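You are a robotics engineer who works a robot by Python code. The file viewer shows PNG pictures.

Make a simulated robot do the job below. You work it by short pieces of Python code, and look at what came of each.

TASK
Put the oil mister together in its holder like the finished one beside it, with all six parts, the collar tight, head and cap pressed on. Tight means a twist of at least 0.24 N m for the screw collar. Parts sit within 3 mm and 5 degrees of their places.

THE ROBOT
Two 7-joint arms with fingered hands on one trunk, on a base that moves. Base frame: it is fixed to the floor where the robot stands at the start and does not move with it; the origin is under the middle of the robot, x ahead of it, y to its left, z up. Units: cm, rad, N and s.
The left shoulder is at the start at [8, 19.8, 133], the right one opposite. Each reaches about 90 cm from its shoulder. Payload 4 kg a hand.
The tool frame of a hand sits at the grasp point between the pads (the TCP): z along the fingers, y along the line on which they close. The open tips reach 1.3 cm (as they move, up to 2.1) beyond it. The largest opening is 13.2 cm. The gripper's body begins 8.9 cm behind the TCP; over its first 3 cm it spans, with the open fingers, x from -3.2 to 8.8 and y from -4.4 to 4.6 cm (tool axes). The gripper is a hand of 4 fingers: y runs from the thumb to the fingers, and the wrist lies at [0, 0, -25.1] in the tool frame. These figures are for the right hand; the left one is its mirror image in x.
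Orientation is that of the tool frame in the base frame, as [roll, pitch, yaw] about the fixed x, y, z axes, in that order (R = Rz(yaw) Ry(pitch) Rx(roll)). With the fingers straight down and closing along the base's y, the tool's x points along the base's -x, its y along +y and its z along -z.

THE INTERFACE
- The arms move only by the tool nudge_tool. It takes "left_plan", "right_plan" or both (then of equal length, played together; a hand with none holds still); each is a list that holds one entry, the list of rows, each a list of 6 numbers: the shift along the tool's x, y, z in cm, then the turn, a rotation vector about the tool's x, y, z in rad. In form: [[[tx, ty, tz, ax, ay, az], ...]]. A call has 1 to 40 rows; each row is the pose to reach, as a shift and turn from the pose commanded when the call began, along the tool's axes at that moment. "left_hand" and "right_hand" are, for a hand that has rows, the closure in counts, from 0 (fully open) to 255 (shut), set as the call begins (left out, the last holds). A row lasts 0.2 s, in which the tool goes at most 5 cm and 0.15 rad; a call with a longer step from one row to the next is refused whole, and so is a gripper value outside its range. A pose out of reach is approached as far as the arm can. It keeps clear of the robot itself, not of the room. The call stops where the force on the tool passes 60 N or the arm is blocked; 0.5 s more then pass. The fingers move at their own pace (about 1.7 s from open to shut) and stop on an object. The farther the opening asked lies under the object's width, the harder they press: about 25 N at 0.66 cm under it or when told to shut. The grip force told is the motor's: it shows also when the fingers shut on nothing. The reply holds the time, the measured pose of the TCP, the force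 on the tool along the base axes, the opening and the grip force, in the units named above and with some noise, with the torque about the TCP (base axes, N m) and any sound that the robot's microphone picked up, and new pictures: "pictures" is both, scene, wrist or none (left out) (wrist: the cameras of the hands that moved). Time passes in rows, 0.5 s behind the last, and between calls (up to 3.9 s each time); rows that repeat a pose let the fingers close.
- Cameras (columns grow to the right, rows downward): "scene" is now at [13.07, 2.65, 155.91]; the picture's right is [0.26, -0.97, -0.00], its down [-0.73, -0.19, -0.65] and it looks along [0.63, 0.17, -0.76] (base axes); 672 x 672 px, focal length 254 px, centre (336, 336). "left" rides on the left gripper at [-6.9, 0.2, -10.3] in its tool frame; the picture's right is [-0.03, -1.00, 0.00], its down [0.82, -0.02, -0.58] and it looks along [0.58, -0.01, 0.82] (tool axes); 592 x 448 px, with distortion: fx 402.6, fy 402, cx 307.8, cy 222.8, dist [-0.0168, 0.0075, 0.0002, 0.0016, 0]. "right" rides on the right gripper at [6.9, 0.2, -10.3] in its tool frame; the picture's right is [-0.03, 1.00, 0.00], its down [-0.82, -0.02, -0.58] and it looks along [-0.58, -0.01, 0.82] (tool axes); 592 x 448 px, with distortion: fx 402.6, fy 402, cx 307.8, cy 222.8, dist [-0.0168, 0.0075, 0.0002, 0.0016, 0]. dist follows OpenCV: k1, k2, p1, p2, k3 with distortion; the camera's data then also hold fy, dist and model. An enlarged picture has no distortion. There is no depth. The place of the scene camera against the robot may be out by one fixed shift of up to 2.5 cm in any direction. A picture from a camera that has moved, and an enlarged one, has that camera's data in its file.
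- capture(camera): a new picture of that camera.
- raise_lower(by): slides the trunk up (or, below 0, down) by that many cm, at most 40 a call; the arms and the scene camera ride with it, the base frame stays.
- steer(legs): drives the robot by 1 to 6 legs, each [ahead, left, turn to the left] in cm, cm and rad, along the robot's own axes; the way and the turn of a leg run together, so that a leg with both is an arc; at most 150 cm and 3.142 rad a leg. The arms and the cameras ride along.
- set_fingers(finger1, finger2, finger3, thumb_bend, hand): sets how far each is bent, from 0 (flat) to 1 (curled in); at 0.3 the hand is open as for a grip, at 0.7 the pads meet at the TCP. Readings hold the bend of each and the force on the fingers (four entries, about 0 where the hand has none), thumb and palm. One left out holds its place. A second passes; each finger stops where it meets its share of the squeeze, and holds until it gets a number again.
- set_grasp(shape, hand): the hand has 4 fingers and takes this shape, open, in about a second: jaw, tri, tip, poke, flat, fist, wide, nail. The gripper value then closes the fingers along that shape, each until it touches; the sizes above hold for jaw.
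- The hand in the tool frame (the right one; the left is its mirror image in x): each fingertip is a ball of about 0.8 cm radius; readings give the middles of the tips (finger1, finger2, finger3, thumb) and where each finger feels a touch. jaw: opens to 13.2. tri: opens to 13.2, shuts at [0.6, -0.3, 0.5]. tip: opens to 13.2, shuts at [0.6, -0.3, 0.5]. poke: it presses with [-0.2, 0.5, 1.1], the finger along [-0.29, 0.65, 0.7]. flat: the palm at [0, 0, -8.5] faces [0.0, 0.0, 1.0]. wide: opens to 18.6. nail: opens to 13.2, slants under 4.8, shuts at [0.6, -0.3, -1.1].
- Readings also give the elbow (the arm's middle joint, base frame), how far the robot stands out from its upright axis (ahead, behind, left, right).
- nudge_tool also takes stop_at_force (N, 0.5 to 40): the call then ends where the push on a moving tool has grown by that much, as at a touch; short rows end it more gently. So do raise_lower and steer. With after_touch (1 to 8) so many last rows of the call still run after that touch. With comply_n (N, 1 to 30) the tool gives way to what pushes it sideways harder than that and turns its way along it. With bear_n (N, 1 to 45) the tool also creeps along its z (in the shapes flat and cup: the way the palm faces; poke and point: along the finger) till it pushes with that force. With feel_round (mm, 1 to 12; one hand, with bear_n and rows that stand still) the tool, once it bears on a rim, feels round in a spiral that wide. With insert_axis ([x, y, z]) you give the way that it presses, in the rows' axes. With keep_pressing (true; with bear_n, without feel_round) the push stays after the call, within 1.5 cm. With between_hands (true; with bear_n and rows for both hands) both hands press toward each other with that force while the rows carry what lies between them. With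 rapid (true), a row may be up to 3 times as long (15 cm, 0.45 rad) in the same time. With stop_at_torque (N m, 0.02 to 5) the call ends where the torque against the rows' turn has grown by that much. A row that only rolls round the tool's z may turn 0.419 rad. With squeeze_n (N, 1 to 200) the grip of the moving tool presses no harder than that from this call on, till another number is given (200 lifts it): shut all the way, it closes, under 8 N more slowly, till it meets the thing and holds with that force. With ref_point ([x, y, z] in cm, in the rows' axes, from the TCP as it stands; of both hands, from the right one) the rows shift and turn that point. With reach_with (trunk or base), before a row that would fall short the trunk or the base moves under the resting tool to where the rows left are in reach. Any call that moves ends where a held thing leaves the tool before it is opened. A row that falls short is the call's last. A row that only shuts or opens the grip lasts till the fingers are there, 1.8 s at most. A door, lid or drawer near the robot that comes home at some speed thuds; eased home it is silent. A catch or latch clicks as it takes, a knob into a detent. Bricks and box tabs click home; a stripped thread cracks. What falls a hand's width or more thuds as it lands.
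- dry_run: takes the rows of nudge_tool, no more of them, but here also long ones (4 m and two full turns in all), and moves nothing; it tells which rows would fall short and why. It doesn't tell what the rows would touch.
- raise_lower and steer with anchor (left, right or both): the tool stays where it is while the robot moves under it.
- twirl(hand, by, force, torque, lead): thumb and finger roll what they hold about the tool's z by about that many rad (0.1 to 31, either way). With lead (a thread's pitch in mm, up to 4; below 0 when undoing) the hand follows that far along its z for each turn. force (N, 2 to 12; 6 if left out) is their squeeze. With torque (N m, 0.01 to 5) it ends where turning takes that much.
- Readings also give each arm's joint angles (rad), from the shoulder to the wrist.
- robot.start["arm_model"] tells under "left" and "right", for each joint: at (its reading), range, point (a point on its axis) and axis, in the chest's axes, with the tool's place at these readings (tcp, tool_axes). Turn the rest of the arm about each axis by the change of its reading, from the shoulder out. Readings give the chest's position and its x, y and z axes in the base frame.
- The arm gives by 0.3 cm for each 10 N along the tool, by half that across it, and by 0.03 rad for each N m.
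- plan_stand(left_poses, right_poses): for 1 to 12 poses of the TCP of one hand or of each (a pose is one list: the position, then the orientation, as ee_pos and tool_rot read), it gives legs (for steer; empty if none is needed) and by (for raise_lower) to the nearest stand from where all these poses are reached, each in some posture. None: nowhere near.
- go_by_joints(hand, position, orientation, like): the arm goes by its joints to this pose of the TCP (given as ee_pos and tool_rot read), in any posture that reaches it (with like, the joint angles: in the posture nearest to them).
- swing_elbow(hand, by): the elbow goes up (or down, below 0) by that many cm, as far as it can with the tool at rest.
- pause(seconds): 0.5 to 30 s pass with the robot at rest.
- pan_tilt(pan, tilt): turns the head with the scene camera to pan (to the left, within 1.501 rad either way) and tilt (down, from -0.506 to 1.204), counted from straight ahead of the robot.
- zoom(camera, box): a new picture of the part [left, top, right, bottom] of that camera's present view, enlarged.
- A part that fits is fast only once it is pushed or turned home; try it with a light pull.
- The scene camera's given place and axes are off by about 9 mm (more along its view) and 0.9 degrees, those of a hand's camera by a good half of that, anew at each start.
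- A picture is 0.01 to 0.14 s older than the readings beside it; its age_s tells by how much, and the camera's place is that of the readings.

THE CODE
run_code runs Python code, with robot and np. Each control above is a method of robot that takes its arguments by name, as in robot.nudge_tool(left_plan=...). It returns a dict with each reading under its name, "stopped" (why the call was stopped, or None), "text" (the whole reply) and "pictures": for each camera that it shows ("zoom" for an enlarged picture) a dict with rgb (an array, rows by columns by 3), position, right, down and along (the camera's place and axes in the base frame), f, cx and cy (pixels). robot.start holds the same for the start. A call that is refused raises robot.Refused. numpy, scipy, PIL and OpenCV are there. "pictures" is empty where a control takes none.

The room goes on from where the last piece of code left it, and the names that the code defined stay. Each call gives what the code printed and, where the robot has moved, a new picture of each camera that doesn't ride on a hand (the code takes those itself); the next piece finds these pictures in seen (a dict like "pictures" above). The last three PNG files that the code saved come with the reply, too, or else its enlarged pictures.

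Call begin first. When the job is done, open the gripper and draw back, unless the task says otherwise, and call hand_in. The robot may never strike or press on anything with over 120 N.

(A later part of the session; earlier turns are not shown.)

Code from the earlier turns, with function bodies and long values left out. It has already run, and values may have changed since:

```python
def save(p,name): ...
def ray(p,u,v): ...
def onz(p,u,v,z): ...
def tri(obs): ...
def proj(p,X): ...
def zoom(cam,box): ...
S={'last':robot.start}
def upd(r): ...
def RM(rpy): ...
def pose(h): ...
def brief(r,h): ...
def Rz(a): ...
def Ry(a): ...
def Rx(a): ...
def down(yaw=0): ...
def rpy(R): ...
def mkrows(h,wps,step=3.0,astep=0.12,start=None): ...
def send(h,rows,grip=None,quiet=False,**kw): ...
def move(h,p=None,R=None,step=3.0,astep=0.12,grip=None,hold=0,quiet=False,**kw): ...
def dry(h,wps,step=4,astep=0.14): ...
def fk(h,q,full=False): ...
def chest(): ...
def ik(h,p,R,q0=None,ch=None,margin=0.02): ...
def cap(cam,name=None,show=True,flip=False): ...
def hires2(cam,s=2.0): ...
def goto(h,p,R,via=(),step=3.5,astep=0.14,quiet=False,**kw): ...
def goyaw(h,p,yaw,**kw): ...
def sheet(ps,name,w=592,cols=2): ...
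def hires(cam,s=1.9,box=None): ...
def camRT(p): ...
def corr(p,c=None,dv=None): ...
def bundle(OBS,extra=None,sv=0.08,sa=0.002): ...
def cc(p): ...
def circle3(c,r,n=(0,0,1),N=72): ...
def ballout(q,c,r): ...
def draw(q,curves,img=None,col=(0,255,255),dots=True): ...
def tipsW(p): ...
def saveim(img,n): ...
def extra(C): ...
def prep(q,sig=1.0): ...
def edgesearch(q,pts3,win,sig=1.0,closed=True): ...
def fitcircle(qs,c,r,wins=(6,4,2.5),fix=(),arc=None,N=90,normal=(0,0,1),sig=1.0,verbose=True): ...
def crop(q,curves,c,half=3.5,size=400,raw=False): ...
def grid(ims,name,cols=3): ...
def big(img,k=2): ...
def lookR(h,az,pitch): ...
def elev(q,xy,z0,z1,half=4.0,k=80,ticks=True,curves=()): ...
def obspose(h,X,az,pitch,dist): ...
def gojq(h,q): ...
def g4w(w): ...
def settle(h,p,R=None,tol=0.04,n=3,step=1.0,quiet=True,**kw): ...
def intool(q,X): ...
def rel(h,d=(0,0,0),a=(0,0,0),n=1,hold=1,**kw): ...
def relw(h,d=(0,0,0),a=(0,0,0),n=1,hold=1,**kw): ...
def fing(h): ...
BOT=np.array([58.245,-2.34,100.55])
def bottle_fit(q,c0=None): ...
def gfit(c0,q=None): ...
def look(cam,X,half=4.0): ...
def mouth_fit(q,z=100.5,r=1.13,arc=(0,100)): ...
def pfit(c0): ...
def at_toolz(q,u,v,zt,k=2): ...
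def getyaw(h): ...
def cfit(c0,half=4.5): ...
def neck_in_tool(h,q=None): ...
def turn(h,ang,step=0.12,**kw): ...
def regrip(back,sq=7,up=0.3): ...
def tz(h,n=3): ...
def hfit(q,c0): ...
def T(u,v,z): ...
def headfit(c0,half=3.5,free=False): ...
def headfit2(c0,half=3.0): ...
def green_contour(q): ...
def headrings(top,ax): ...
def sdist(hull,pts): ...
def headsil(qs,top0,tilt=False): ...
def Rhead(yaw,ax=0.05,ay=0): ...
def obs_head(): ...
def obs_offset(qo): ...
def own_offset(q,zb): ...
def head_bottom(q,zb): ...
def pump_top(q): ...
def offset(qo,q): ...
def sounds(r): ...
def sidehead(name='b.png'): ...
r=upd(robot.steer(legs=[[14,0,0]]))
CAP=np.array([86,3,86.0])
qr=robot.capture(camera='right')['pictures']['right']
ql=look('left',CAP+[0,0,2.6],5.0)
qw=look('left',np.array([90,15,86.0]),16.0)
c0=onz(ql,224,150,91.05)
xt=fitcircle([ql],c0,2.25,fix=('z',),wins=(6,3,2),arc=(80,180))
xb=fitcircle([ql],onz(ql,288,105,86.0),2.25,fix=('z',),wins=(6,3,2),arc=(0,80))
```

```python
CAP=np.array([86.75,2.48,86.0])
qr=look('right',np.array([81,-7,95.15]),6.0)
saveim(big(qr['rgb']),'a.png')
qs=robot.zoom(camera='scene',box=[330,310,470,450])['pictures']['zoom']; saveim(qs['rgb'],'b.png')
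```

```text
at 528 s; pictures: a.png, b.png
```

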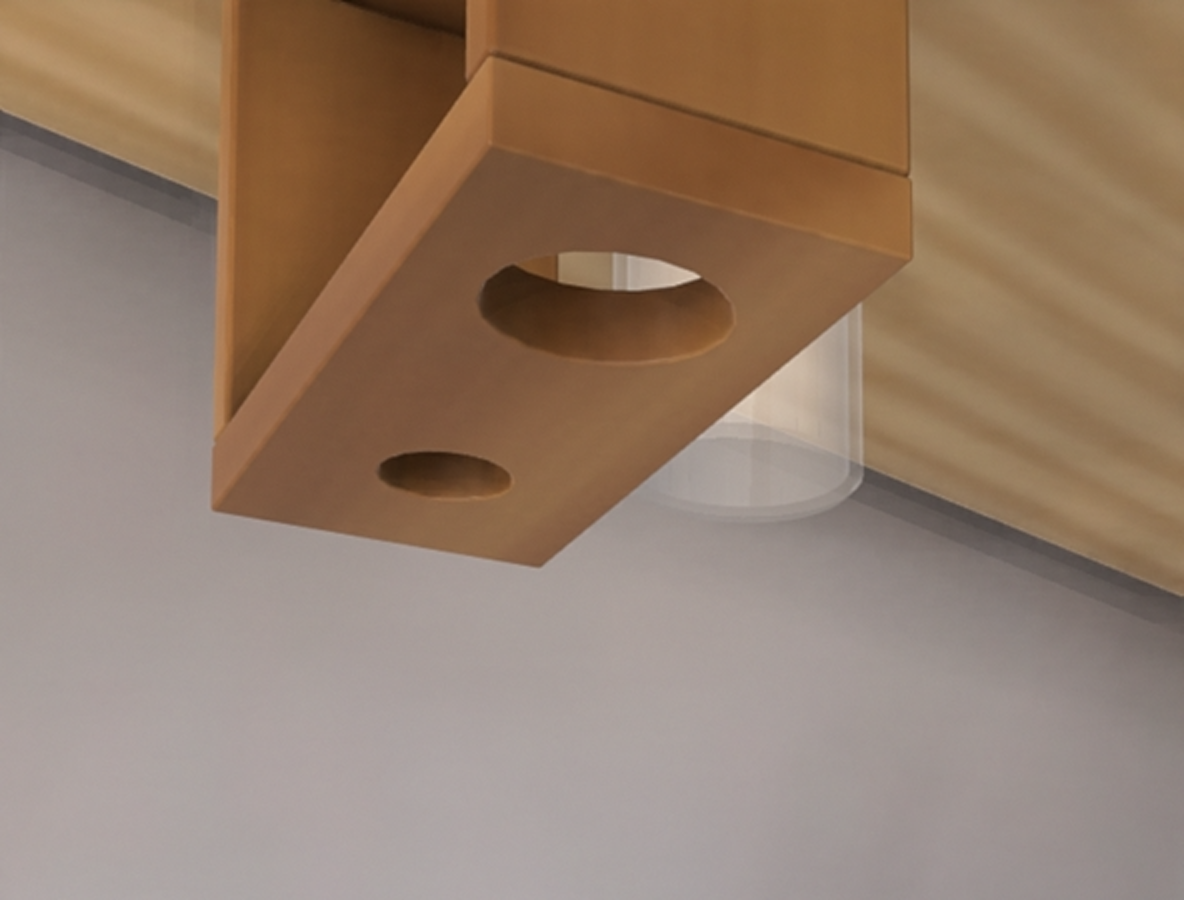

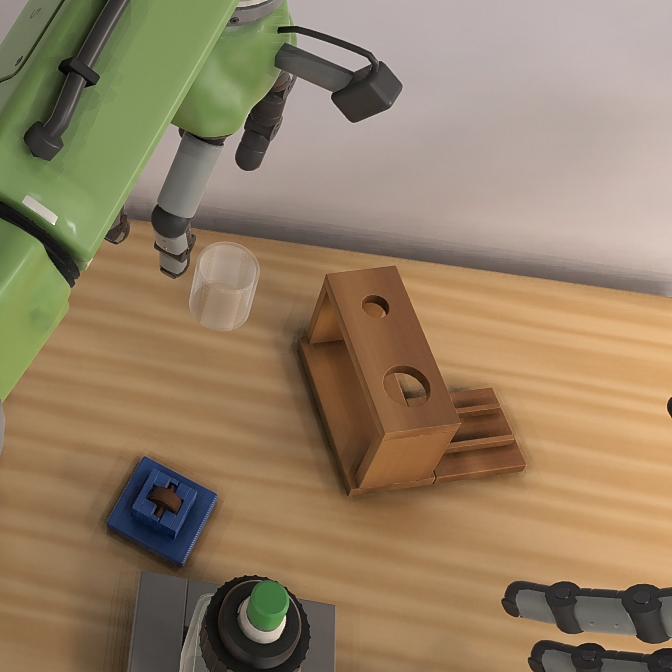

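```python
RK=np.array([onz(qr,u/2,v/2,95.15) for u,v in [(493,147),(912,258),(540,567),(213,511)]]); print(RK)
print(onz(qr,0,55,86),onz(qr,591,298,86))
import cv2
poly=RK[:,:2].astype(np.float32)
for yaw in np.arange(2.4,5.6,0.2):
    R=down(yaw); pts=[]
    for sx in (-2.9,0,2.9):
        for sy in (-5.9,0,5.9): pts.append(CAP+R@np.array([sx,sy,0]))
    pts=np.array(pts)
    dr=min(-cv2.pointPolygonTest(poly,(float(p[0]),float(p[1])),True) for p in pts)
    dw=min(93.8-0.097*p[1]-p[0] for p in pts)
    t=dry('left',[(np.array([86.75,2.48,100]),R),(np.array([86.75,2.48,89.8]),R)])
    print(round(yaw,2),'rack',round(dr,1),'table edge',round(dw,1),t[:60])
```

```text
[[ 76.201 -13.345  95.15 ]
 [ 74.174  -8.985  95.15 ]
 [ 84.881  -4.226  95.15 ]
 [ 86.911  -8.621  95.15 ]]
[94.599 -7.326 86.   ] [91.098 26.389 86.   ]
2.4 rack 0.4 table edge 0.5 left hand would fall short: row 3 (row 3: the arm is stretch
2.6 rack 1.3 table edge 0.9 left hand would fall short: row 3 (row 3: the arm is stretch
2.8 rack 1.2 table edge 1.7 left hand would fall short: row 3 (row 3: the arm is stretch
3.0 rack 1.4 table edge 2.6 left hand would fall short: row 2 (row 2: the arm is stretch
3.2 rack 0.9 table edge 3.7 left hand would fall short: row 2 (row 2: the arm is stretch
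3.4 rack 0.6 table edge 3.0 left hand would fall short: row 2 (row 2: the arm is stretch
3.6 rack 1.8 table edge 2.0 left hand would fall short: row 2 (row 2: the arm is stretch
3.8 rack 3.0 table edge 1.2 left hand would fall short: row 2 (row 2: the arm is stretch
4.0 rack 4.3 table edge 0.6 left hand would fall short: row 2 (row 2: the arm is stretch
4.2 rack 4.2 table edge 0.3 left hand would fall short: row 2 (row 2: the arm is stretch
4.4 rack 4.1 table edge 0.2 left hand would fall short: row 2 (row 2: the arm is stretch
4.6 rack 4.1 table edge 0.4 left hand would fall short: row 2 (row 2: the arm is stretch
4.8 rack 4.4 table edge 0.9 left hand would fall short: row 2 (row 2: the arm is stretch
5.0 rack 3.3 table edge 0.4 left hand would fall short: row 2 (row 2: the arm is stretch
5.2 rack 2.1 table edge 0.2 left hand would fall short: row 2 (row 2: the arm is stretch
5.4 rack 1.0 table edge 0.3 left hand would fall short: row 2 (row 2: the arm is stretch
at 528 s; pictures: scene
```

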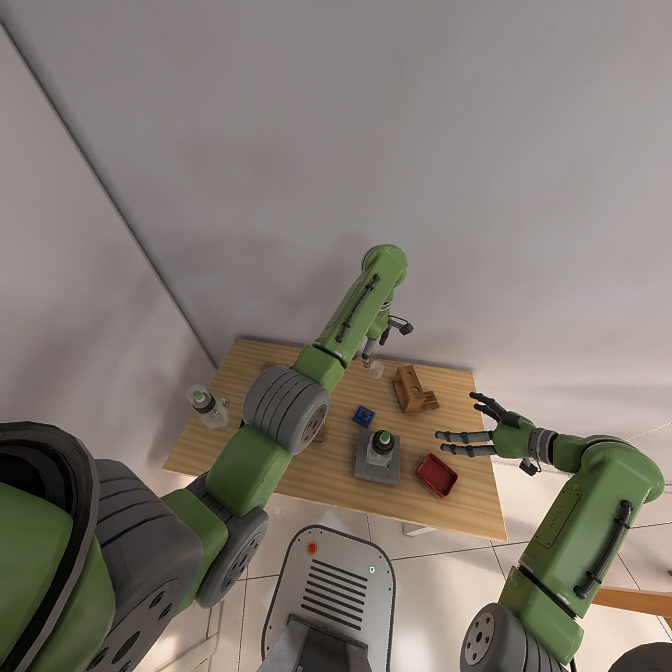

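```python
R=down(3.7)
print(dry('left',[(np.array([86.75,2.48,100]),R),(np.array([86.75,2.48,89.5]),R)]))
from scipy.spatial.transform import Rotation as Rot
e=Rot.from_matrix(R).as_euler('xyz').tolist()
print(robot.plan_stand(left_poses=[[86.75,2.48,89.5]+e,[86.75,2.48,100]+e])['text'])
print(S['last']['chest position'],S['last']['left_elbow'],S['last']['right_elbow'])
```

```text
left hand would fall short: row 2 (row 2: the arm is stretched; short by 2.4 cm and 0.0 rad; the last pose is in reach with the trunk moved by -5.0 cm; with reach_with the robot looks for a place from which the rows are in reach)
left fingertips at the last pose, as now bent (base frame): [[87.3, -2.1, 89.2], [90.4, -0.2, 89.2], [85.8, 7.1, 89.2], [82.7, 5.2, 89.2]]
legs: [[15.0, 0.0, 0.0]]
by: -10.0
[21.14, -0.02, 140.76] [47.87, 14.38, 130.62] [29.55, -20.12, 115.66]
at 528 s; pictures: scene
```

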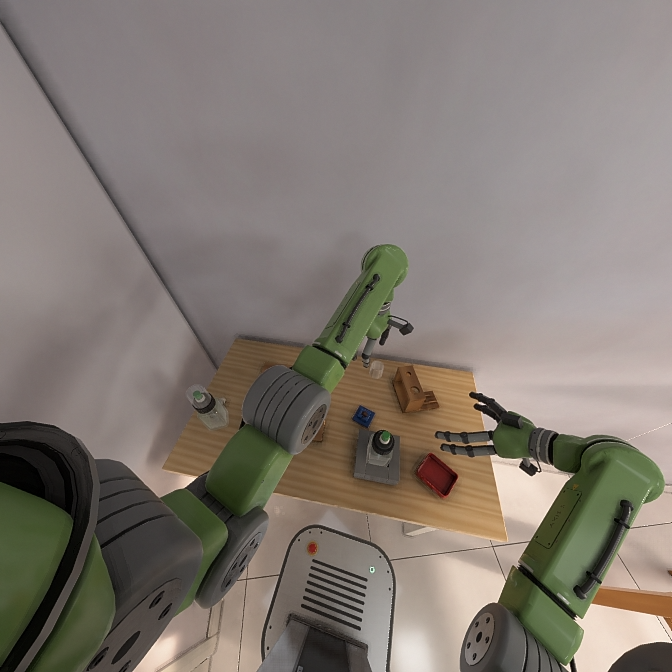

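```python
r=goyaw('left',np.array([81,4.5,111.0]),3.7,grip=g4w(5.8))
r=upd(robot.raise_lower(by=-10,anchor='right')); print(r['stopped'],r['chest position'],r['left_elbow'],r['right_elbow']); brief(r,'left'); brief(r,'right'); sounds(r)
print(dry('left',[(np.array([86.75,2.48,97]),down(3.7)),(np.array([86.75,2.48,89.5]),down(3.7))]))
```

```text
left t 529.4 pos [80.73, 4.46, 111.14] rot [3.139, 0.003, 0.556] F [-0.1, -0.4, 0.3] T [0.01, 0.0, -0.06] w 5.77 gf 0.0 stopped None
None [20.85, -0.03, 137.6] [51.87, 13.17, 125.54] [29.89, -20.57, 113.28]
left t 530.7 pos [80.75, 4.58, 107.58] rot [3.141, -0.004, 0.556] F [-0.9, 0.1, 0.0] T [-0.03, -0.02, -0.03] w 5.79 gf 0.3 stopped None
right t 530.7 pos [65.95, -19.0, 105.95] rot [-3.137, 0.853, -2.139] F [0.7, -0.1, -0.1] T [0.01, 0.0, 0.02] w 13.14 gf 0.1 stopped None
every row is in reach
left fingertips at the last pose, as now bent (base frame): [[87.2, -1.7, 89.0], [90.3, 0.2, 89.0], [86.3, 6.5, 89.0], [83.2, 4.5, 89.1]]
at 531 s; pictures: scene
```

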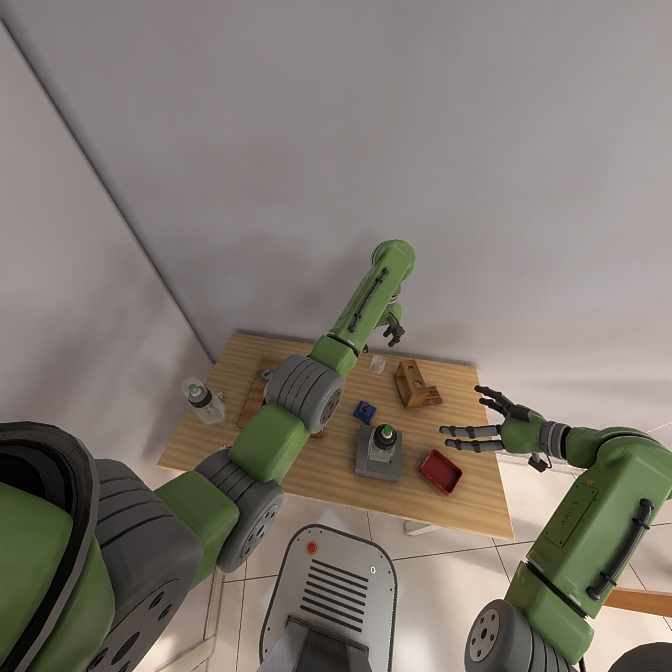

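```python
print(r['text'][:200])
r=upd(robot.raise_lower(by=-5)); print(r['stopped'],r['chest position'],r['left_elbow'],r['right_elbow']); brief(r,'left'); brief(r,'right'); sounds(r)
r=goto('left',np.array([85.0,3.0,98.0]),down(3.7),step=1.5,stop_at_force=5); sounds(r)
ql=look('left',CAP+[0,0,3],5.0)
xt=fitcircle([ql],CAP+[0,0,5.05],2.27,fix=('z',),wins=(10,5,2),arc=(80,180))
xb=fitcircle([ql],CAP,2.25,fix=('z',),wins=(10,5,2),arc=(0,80))
saveim(big(draw(ql,[circle3(xt[:3],xt[3],(0,0,1),60),circle3(xb[:3],xb[3],(0,0,1),60)])),'a.png')
qr=robot.capture(camera='right')['pictures']['right']; saveim(big(qr['rgb']),'b.png')
```

```text
time: 530.7
left_ee_pos: [80.75, 4.58, 107.58]
left_tool_rot: [3.141, -0.004, 0.556]
left_force: [-0.9, 0.1, 0.0]
left_wrist_torque: [-0.03, -0.02, -0.03]
left_width: 5.79
left_grip_force: 0.3
left_sh
None [20.77, 0.04, 132.58] [51.7, 13.18, 120.73] [29.73, -20.5, 108.56]
left t 532.0 pos [80.82, 4.57, 102.68] rot [3.141, -0.004, 0.556] F [0.2, 0.3, -0.2] T [0.0, 0.01, -0.01] w 5.79 gf 0.1 stopped None
right t 532.0 pos [66.01, -18.97, 101.02] rot [-3.137, 0.853, -2.139] F [0.4, 0.0, 0.3] T [0.01, 0.01, 0.0] w 13.14 gf 0.1 stopped None
left t 535.1 pos [85.03, 2.94, 97.87] rot [-3.14, -0.002, 0.556] F [0.0, -0.2, -0.2] T [-0.02, 0.0, -0.03] w 5.79 gf 0.1 stopped None
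circle [87.017  2.541 91.05   2.114] med 0.3
circle [86.974  2.397 86.     2.263] med 0.03
at 535 s; pictures: scene, a.png, b.png
```

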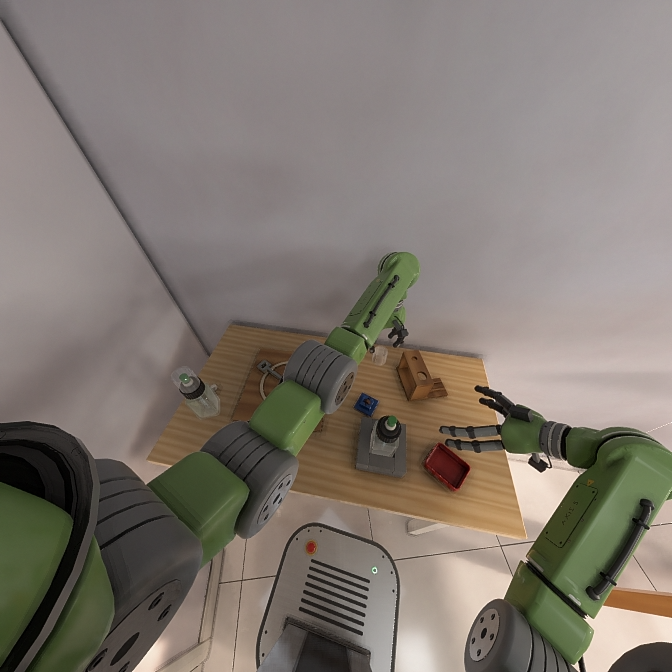

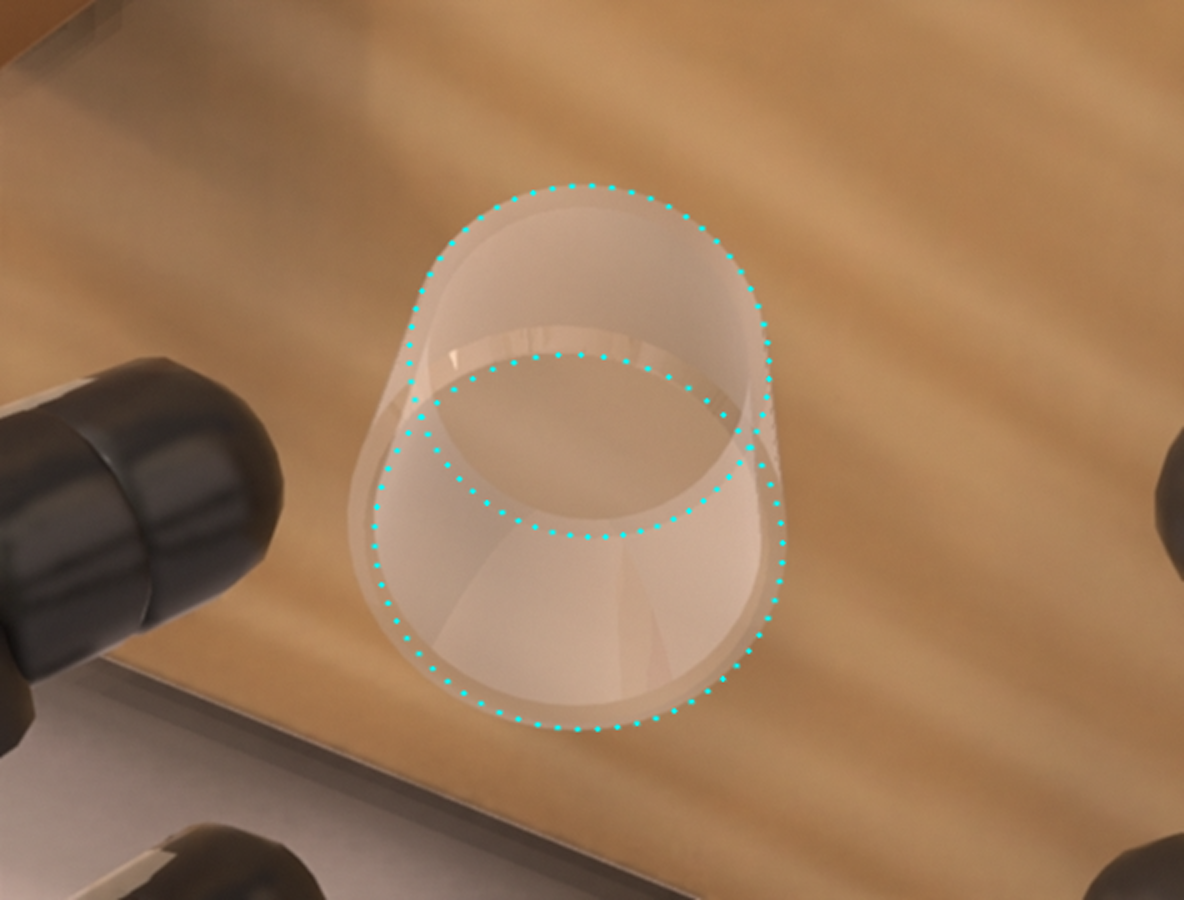

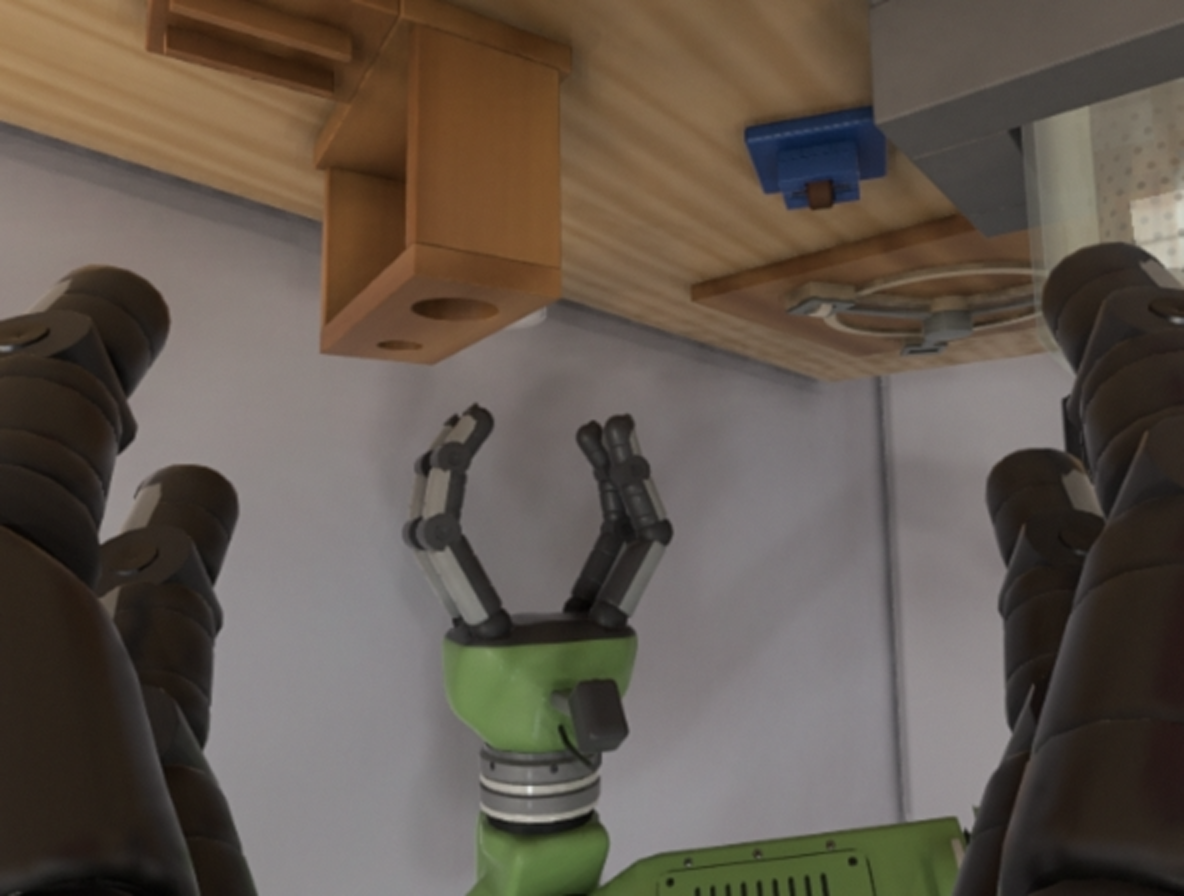

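```python
CAP=np.array([86.97,2.40,86.0]); R=down(3.7)
tgt=CAP-R[:,1]*0.15
r=goto('left',np.array([tgt[0],tgt[1],93.3]),R,via=[(np.array([tgt[0],tgt[1],96.5]),R)],step=1.0,stop_at_force=4); sounds(r)
ql=look('left',CAP+[0,0,3],5.0)
xb=fitcircle([ql],CAP,2.26,fix=('z',),wins=(8,4,2),arc=(0,80))
xt=fitcircle([ql],np.r_[xb[:2],91.05],2.27,fix=('z','r'),wins=(5,3,2),arc=(80,180))
print(ql['tcp'],intool(ql,xb[:3]),intool(ql,xt[:3]))
saveim(big(draw(ql,[circle3(xt[:3],xt[3],(0,0,1),60),circle3(xb[:3],xb[3],(0,0,1),60)])),'a.png')
qr=robot.capture(camera='right')['pictures']['right']; saveim(big(qr['rgb']),'b.png')
```

```text
left t 537.8 pos [86.86, 2.47, 93.28] rot [3.141, 0.002, 0.561] F [-0.3, 0.1, 0.3] T [0.01, 0.01, 0.01] w 5.79 gf 0.2 stopped None
circle [86.998  2.437 86.     2.252] med 0.04
circle [86.974  2.421 91.05   2.27 ] med 0.02
[86.801  2.526 93.363] [0.146 0.184 7.362] [0.099 0.182 2.313]
at 538 s; pictures: scene, a.png, b.png
```

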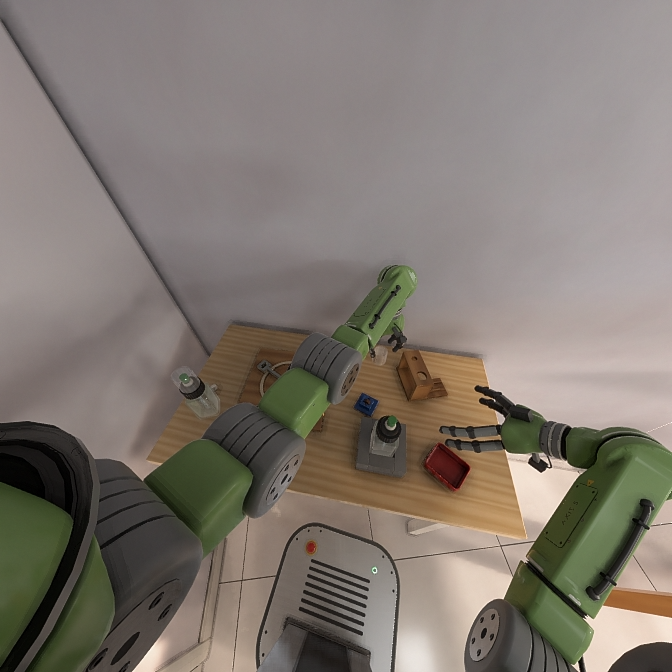

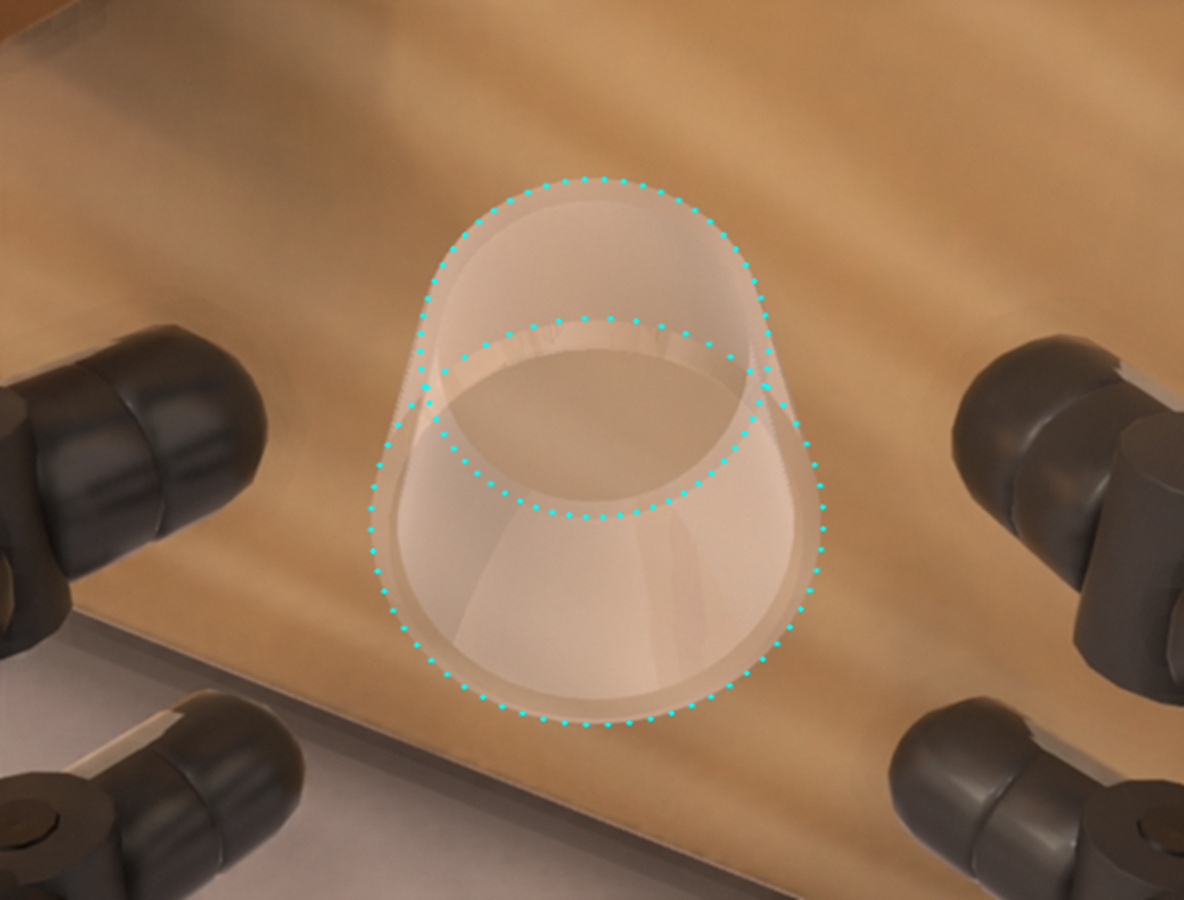

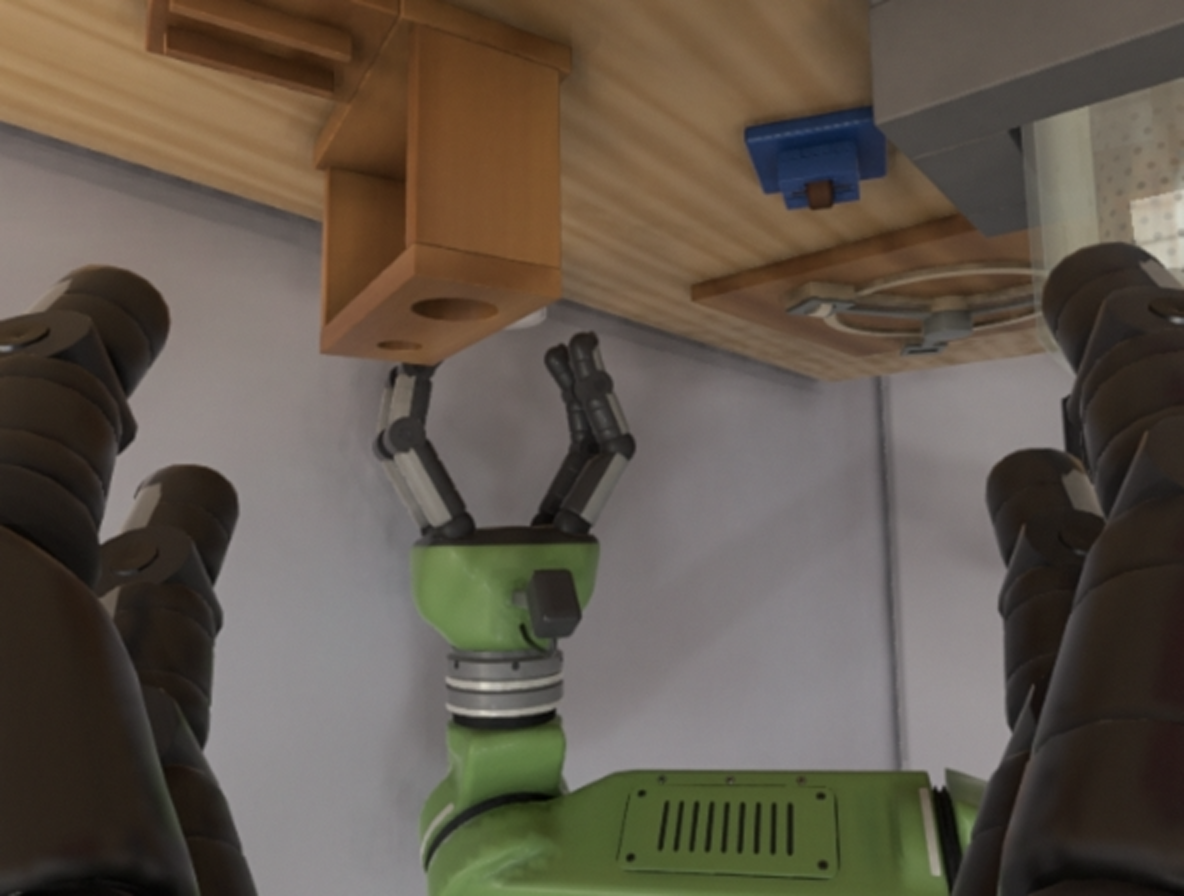

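```python
r=rel('left',(0.1,0.02,3.7),n=8,hold=1,stop_at_force=3.5,grip=g4w(4.8)); sounds(r)
ql=look('left',CAP+[0,0,3],5.0)
xb=fitcircle([ql],CAP,2.26,fix=('z',),wins=(8,4,2),arc=(0,80))
xt=fitcircle([ql],np.r_[xb[:2],91.05],2.27,fix=('z','r'),wins=(5,3,2),arc=(80,180))
print(ql['tcp'],intool(ql,xb[:3]),intool(ql,xt[:3])); fing('left')
saveim(big(draw(ql,[circle3(xt[:3],xt[3],(0,0,1),60),circle3(xb[:3],xb[3],(0,0,1),60)])),'a.png')
```

```text
left t 540.5 pos [86.89, 2.59, 89.74] rot [3.141, 0.002, 0.561] F [0.7, 0.3, 0.0] T [0.02, 0.05, -0.01] w 4.75 gf 0.0 stopped None
circle [86.963  2.449 86.     2.254] med 0.01
circle [86.879  2.391 91.05   2.27 ] med 0.39
[86.839  2.625 89.692] [0.024 0.216 3.692] [-0.096  0.219 -1.358]
   tips [[-1.83, 3.19, 0.53], [1.85, 3.21, 0.5], [1.81, -3.24, 0.45], [-1.87, -3.26, 0.46]] ff [0.0, 0.1, 0.0, 0.1, 0.1, 0.1]
at 541 s; pictures: scene, a.png
```

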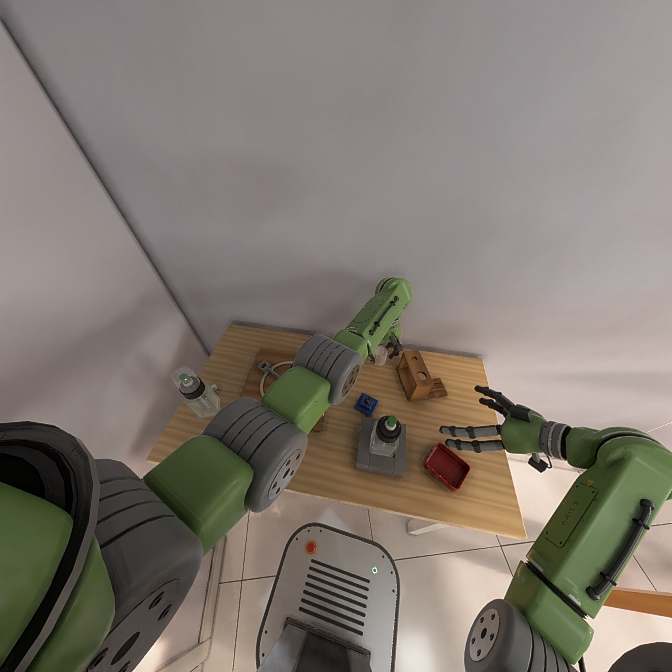

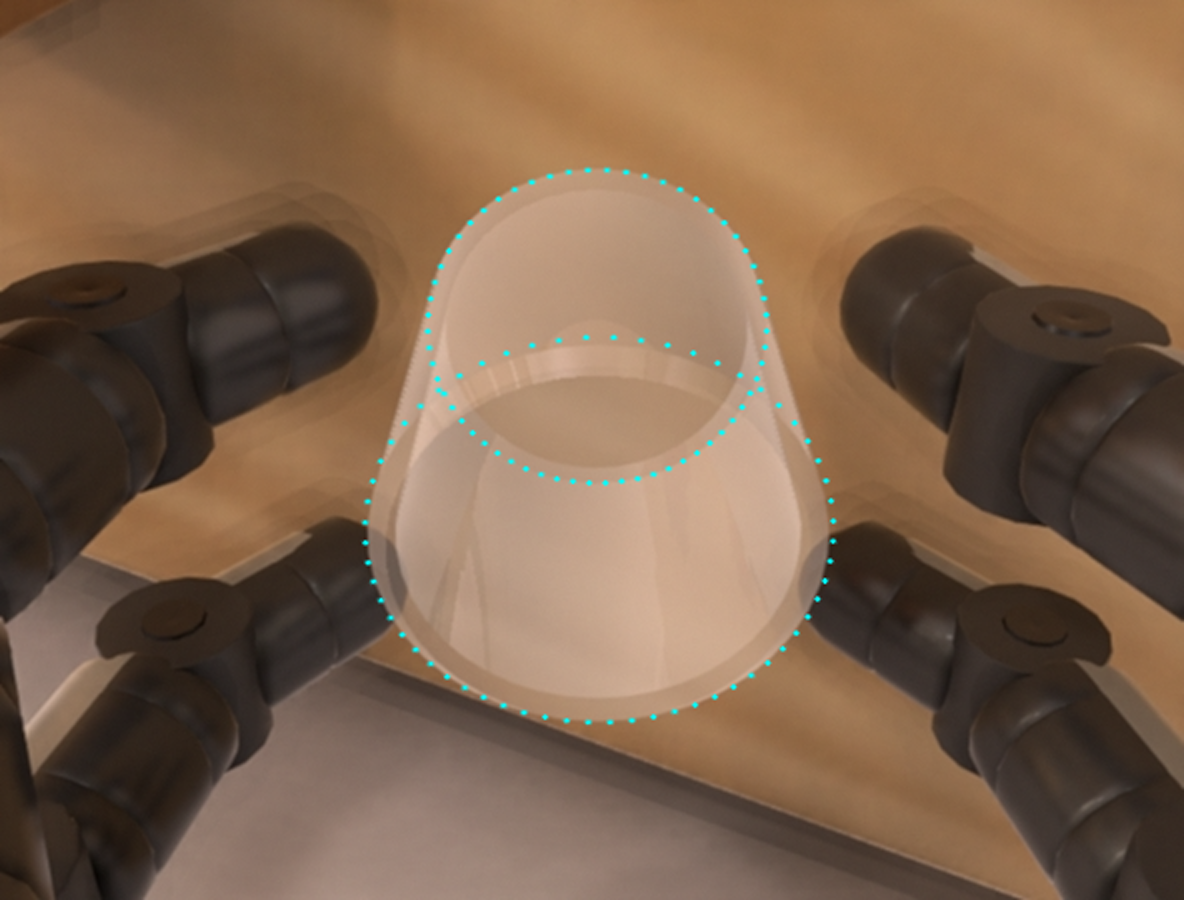

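```python
r=rel('left',(0,0.04,0),n=1,hold=8,grip=255,squeeze_n=7); sounds(r); fing('left')
r=rel('left',(0,0,-2.4),n=4,hold=1); sounds(r); fing('left')
def cap_in_tool(save='a.png',zb=3.69,c0=(0,0.15)):
    p,R=pose('left')
    q=look('left',p+R@np.array([0,0,1.0]),5.0)
    # work in the tool frame, z flipped so that up is +z
    F=np.diag([1,-1,-1.0]); qt=dict(q)
    for k in ('right','down','along'): qt[k]=F@q['R'].T@np.array(q[k])
    qt['position']=F@q['R'].T@(np.array(q['position'])-q['tcp'])
    xb=fitcircle([qt],np.array([c0[0],-c0[1],-zb]),2.255,fix=('r',),wins=(8,4,2),arc=(0,85),verbose=False)
    xb2=fitcircle([qt],np.array([c0[0],-c0[1],-zb]),2.255,fix=('r','z'),wins=(8,4,2),arc=(0,85),verbose=False)
    xt=fitcircle([qt],np.array([xb2[0],xb2[1],-zb+5.03]),2.255,fix=('r','z'),wins=(6,4,2),arc=(60,180),verbose=False)
    print('bottom free',F@xb[:3],'bottom',F@xb2[:3],'top',F@xt[:3])
    saveim(big(draw(qt,[circle3(xt[:3],xt[3],(0,0,1),60),circle3(xb2[:3],xb2[3],(0,0,1),60)])),save)
    return F@xb2[:3],F@xt[:3],qt
cb,ct,qt=cap_in_tool()
```

```text
left t 543.1 pos [86.91, 2.54, 89.69] rot [3.141, 0.002, 0.561] F [0.8, 0.3, 0.7] T [0.01, 0.02, -0.02] w 2.8 gf 6.9 stopped None
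   tips [[-1.82, 2.16, 0.46], [1.85, 2.24, 0.42], [1.87, -2.11, 0.57], [-1.91, -2.22, 0.57]] ff [5.7, 6.6, 5.9, 0.0, 6.0, 0.0]
left t 544.3 pos [86.84, 2.49, 91.91] rot [3.141, 0.002, 0.561] F [-0.3, 0.2, -0.7] T [-0.04, -0.02, 0.0] w 2.79 gf 7.3 stopped None
   tips [[-1.82, 2.16, 0.46], [1.85, 2.24, 0.42], [1.87, -2.11, 0.57], [-1.91, -2.22, 0.57]] ff [5.8, 6.4, 5.9, 0.0, 6.2, 0.0]
bottom free [0.002 0.14  3.674] bottom [0.007 0.14  3.69 ] top [-0.047  0.136 -1.34 ]
at 544 s; pictures: scene, a.png
```

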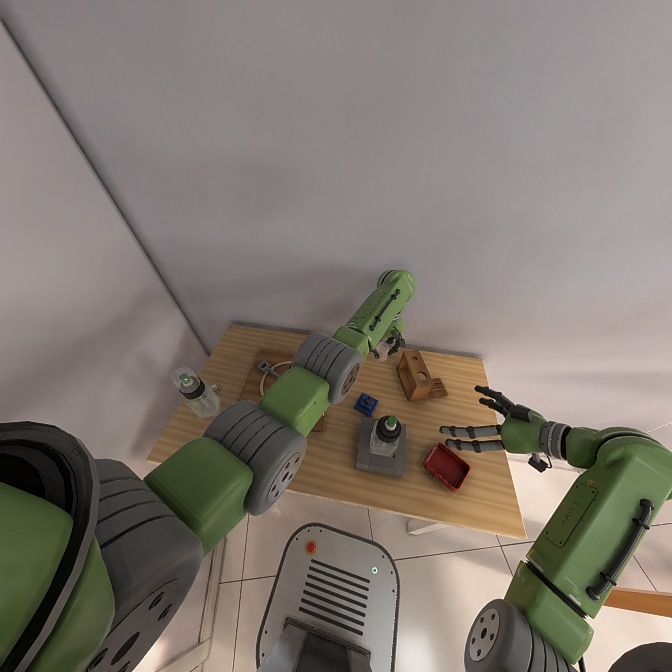

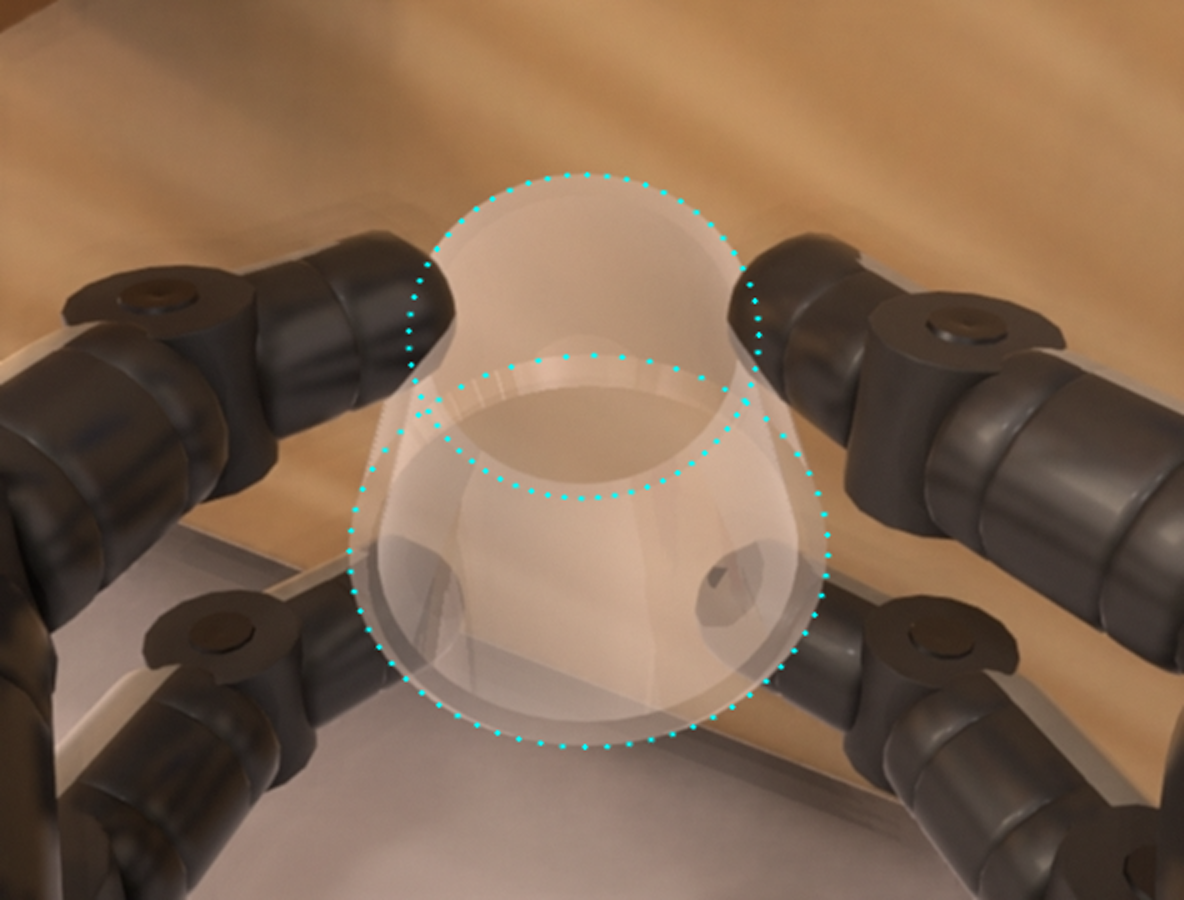

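```python
R=down(3.7); p,_=pose('left')
r=goto('left',np.array([82,5,103.0]),R,via=[(np.array([p[0]-0.3,p[1]+0.3,99.5]),R)],step=1.5); sounds(r)
r=upd(robot.raise_lower(by=9.5)); print(r['stopped'],r['chest position']); brief(r,'left'); brief(r,'right'); sounds(r)
r=upd(robot.steer(legs=[[-15,0,0]])); print(r['stopped'],r['robot x, y, heading']); sounds(r); brief(r,'left'); brief(r,'right'); fing('left')
cb,ct,qt=cap_in_tool()
```

```text
left t 547.1 pos [82.09, 5.09, 103.28] rot [3.141, 0.002, 0.561] F [0.9, 0.4, -0.9] T [0.0, 0.03, -0.01] w 2.77 gf 6.8 stopped None
None [20.86, -0.05, 142.02]
left t 549.0 pos [82.11, 5.13, 112.76] rot [3.141, 0.002, 0.56] F [-0.9, 0.3, -0.2] T [0.03, 0.01, 0.0] w 2.77 gf 6.6 stopped None
right t 549.0 pos [66.03, -18.96, 110.46] rot [-3.139, 0.853, -2.141] F [0.0, 0.2, -0.6] T [-0.04, 0.04, 0.0] w 13.14 gf 0.0 stopped None
None [5.11, 0.08, 0.009]
left t 550.9 pos [66.66, 5.06, 112.91] rot [3.138, 0.0, 0.563] F [0.5, 0.1, -0.1] T [0.0, 0.0, -0.01] w 2.77 gf 7.1 stopped None
right t 550.9 pos [50.69, -18.98, 110.56] rot [-3.136, 0.855, -2.137] F [-0.3, 0.4, 0.3] T [-0.01, 0.01, 0.01] w 13.14 gf 0.2 stopped None
   tips [[-1.82, 2.16, 0.46], [1.85, 2.24, 0.42], [1.87, -2.11, 0.57], [-1.91, -2.22, 0.57]] ff [6.6, 6.7, 6.5, 0.1, 6.5, 0.1]
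bottom free [-0.003  0.147  3.647] bottom [0.009 0.147 3.69 ] top [-0.039  0.141 -1.34 ]
at 551 s; pictures: scene, a.png
```

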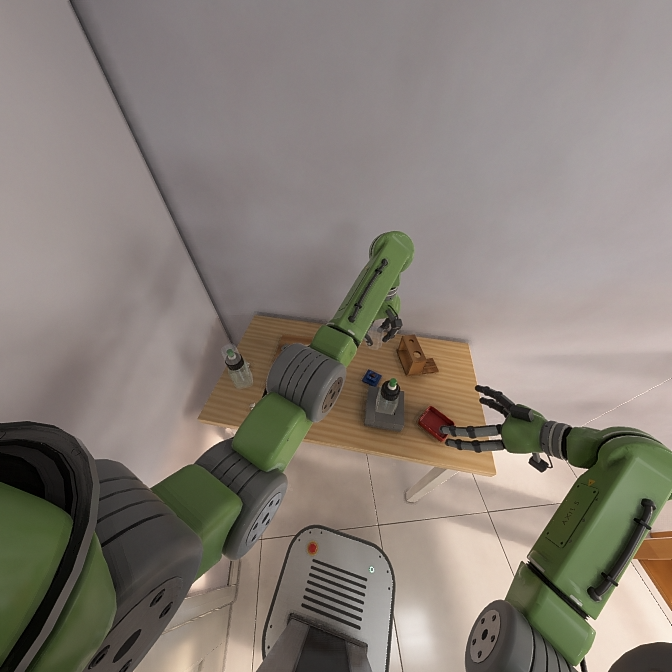

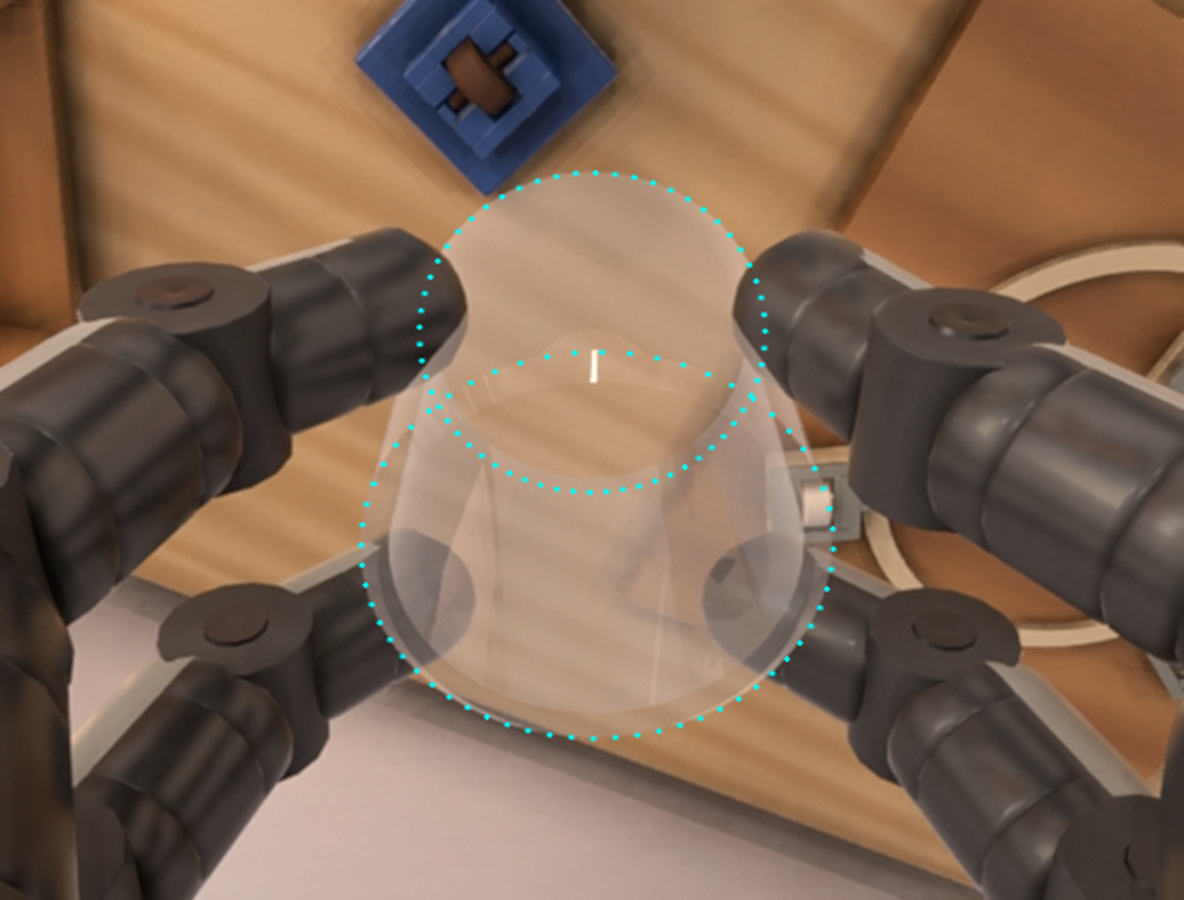

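```python
Rr=Rot.from_euler('xyz',[-3.141,0.925,-1.895]).as_matrix()
r=goto('right',np.array([54.7,-14.0,102.8]),Rr,via=[(np.array([53,-17,104.0]),Rr)],step=2); sounds(r)
YAW=2.82; R=down(YAW)
tgt=BOT-R[:,1]*0.145
r=goyaw('left',np.array([tgt[0],tgt[1],111.2]),YAW,step=1.5,astep=0.1); sounds(r)
qo=look('right',BOT+[0,0,5.5],6.0)
saveim(elev(qo,BOT,100,112,6,79),'b.png')
q=look('left',BOT+[0,0,5.0],5.0); saveim(big(q['rgb']),'a.png')
```

```text
right t 553.2 pos [54.94, -14.09, 102.65] rot [3.135, 0.92, -1.899] F [0.8, -0.6, 0.1] T [-0.04, 0.02, 0.01] w 13.14 gf 0.1 stopped None
left t 555.5 pos [58.11, -2.29, 111.22] rot [-3.139, -0.005, -0.325] F [0.3, -0.3, 0.1] T [0.0, 0.03, 0.02] w 2.76 gf 6.7 stopped None
elev: right dir [ 0.954 -0.301] cam [ 50.815 -25.892 103.463] k 79 centre px 474 top z 112
at 555 s; pictures: scene, b.png, a.png
```

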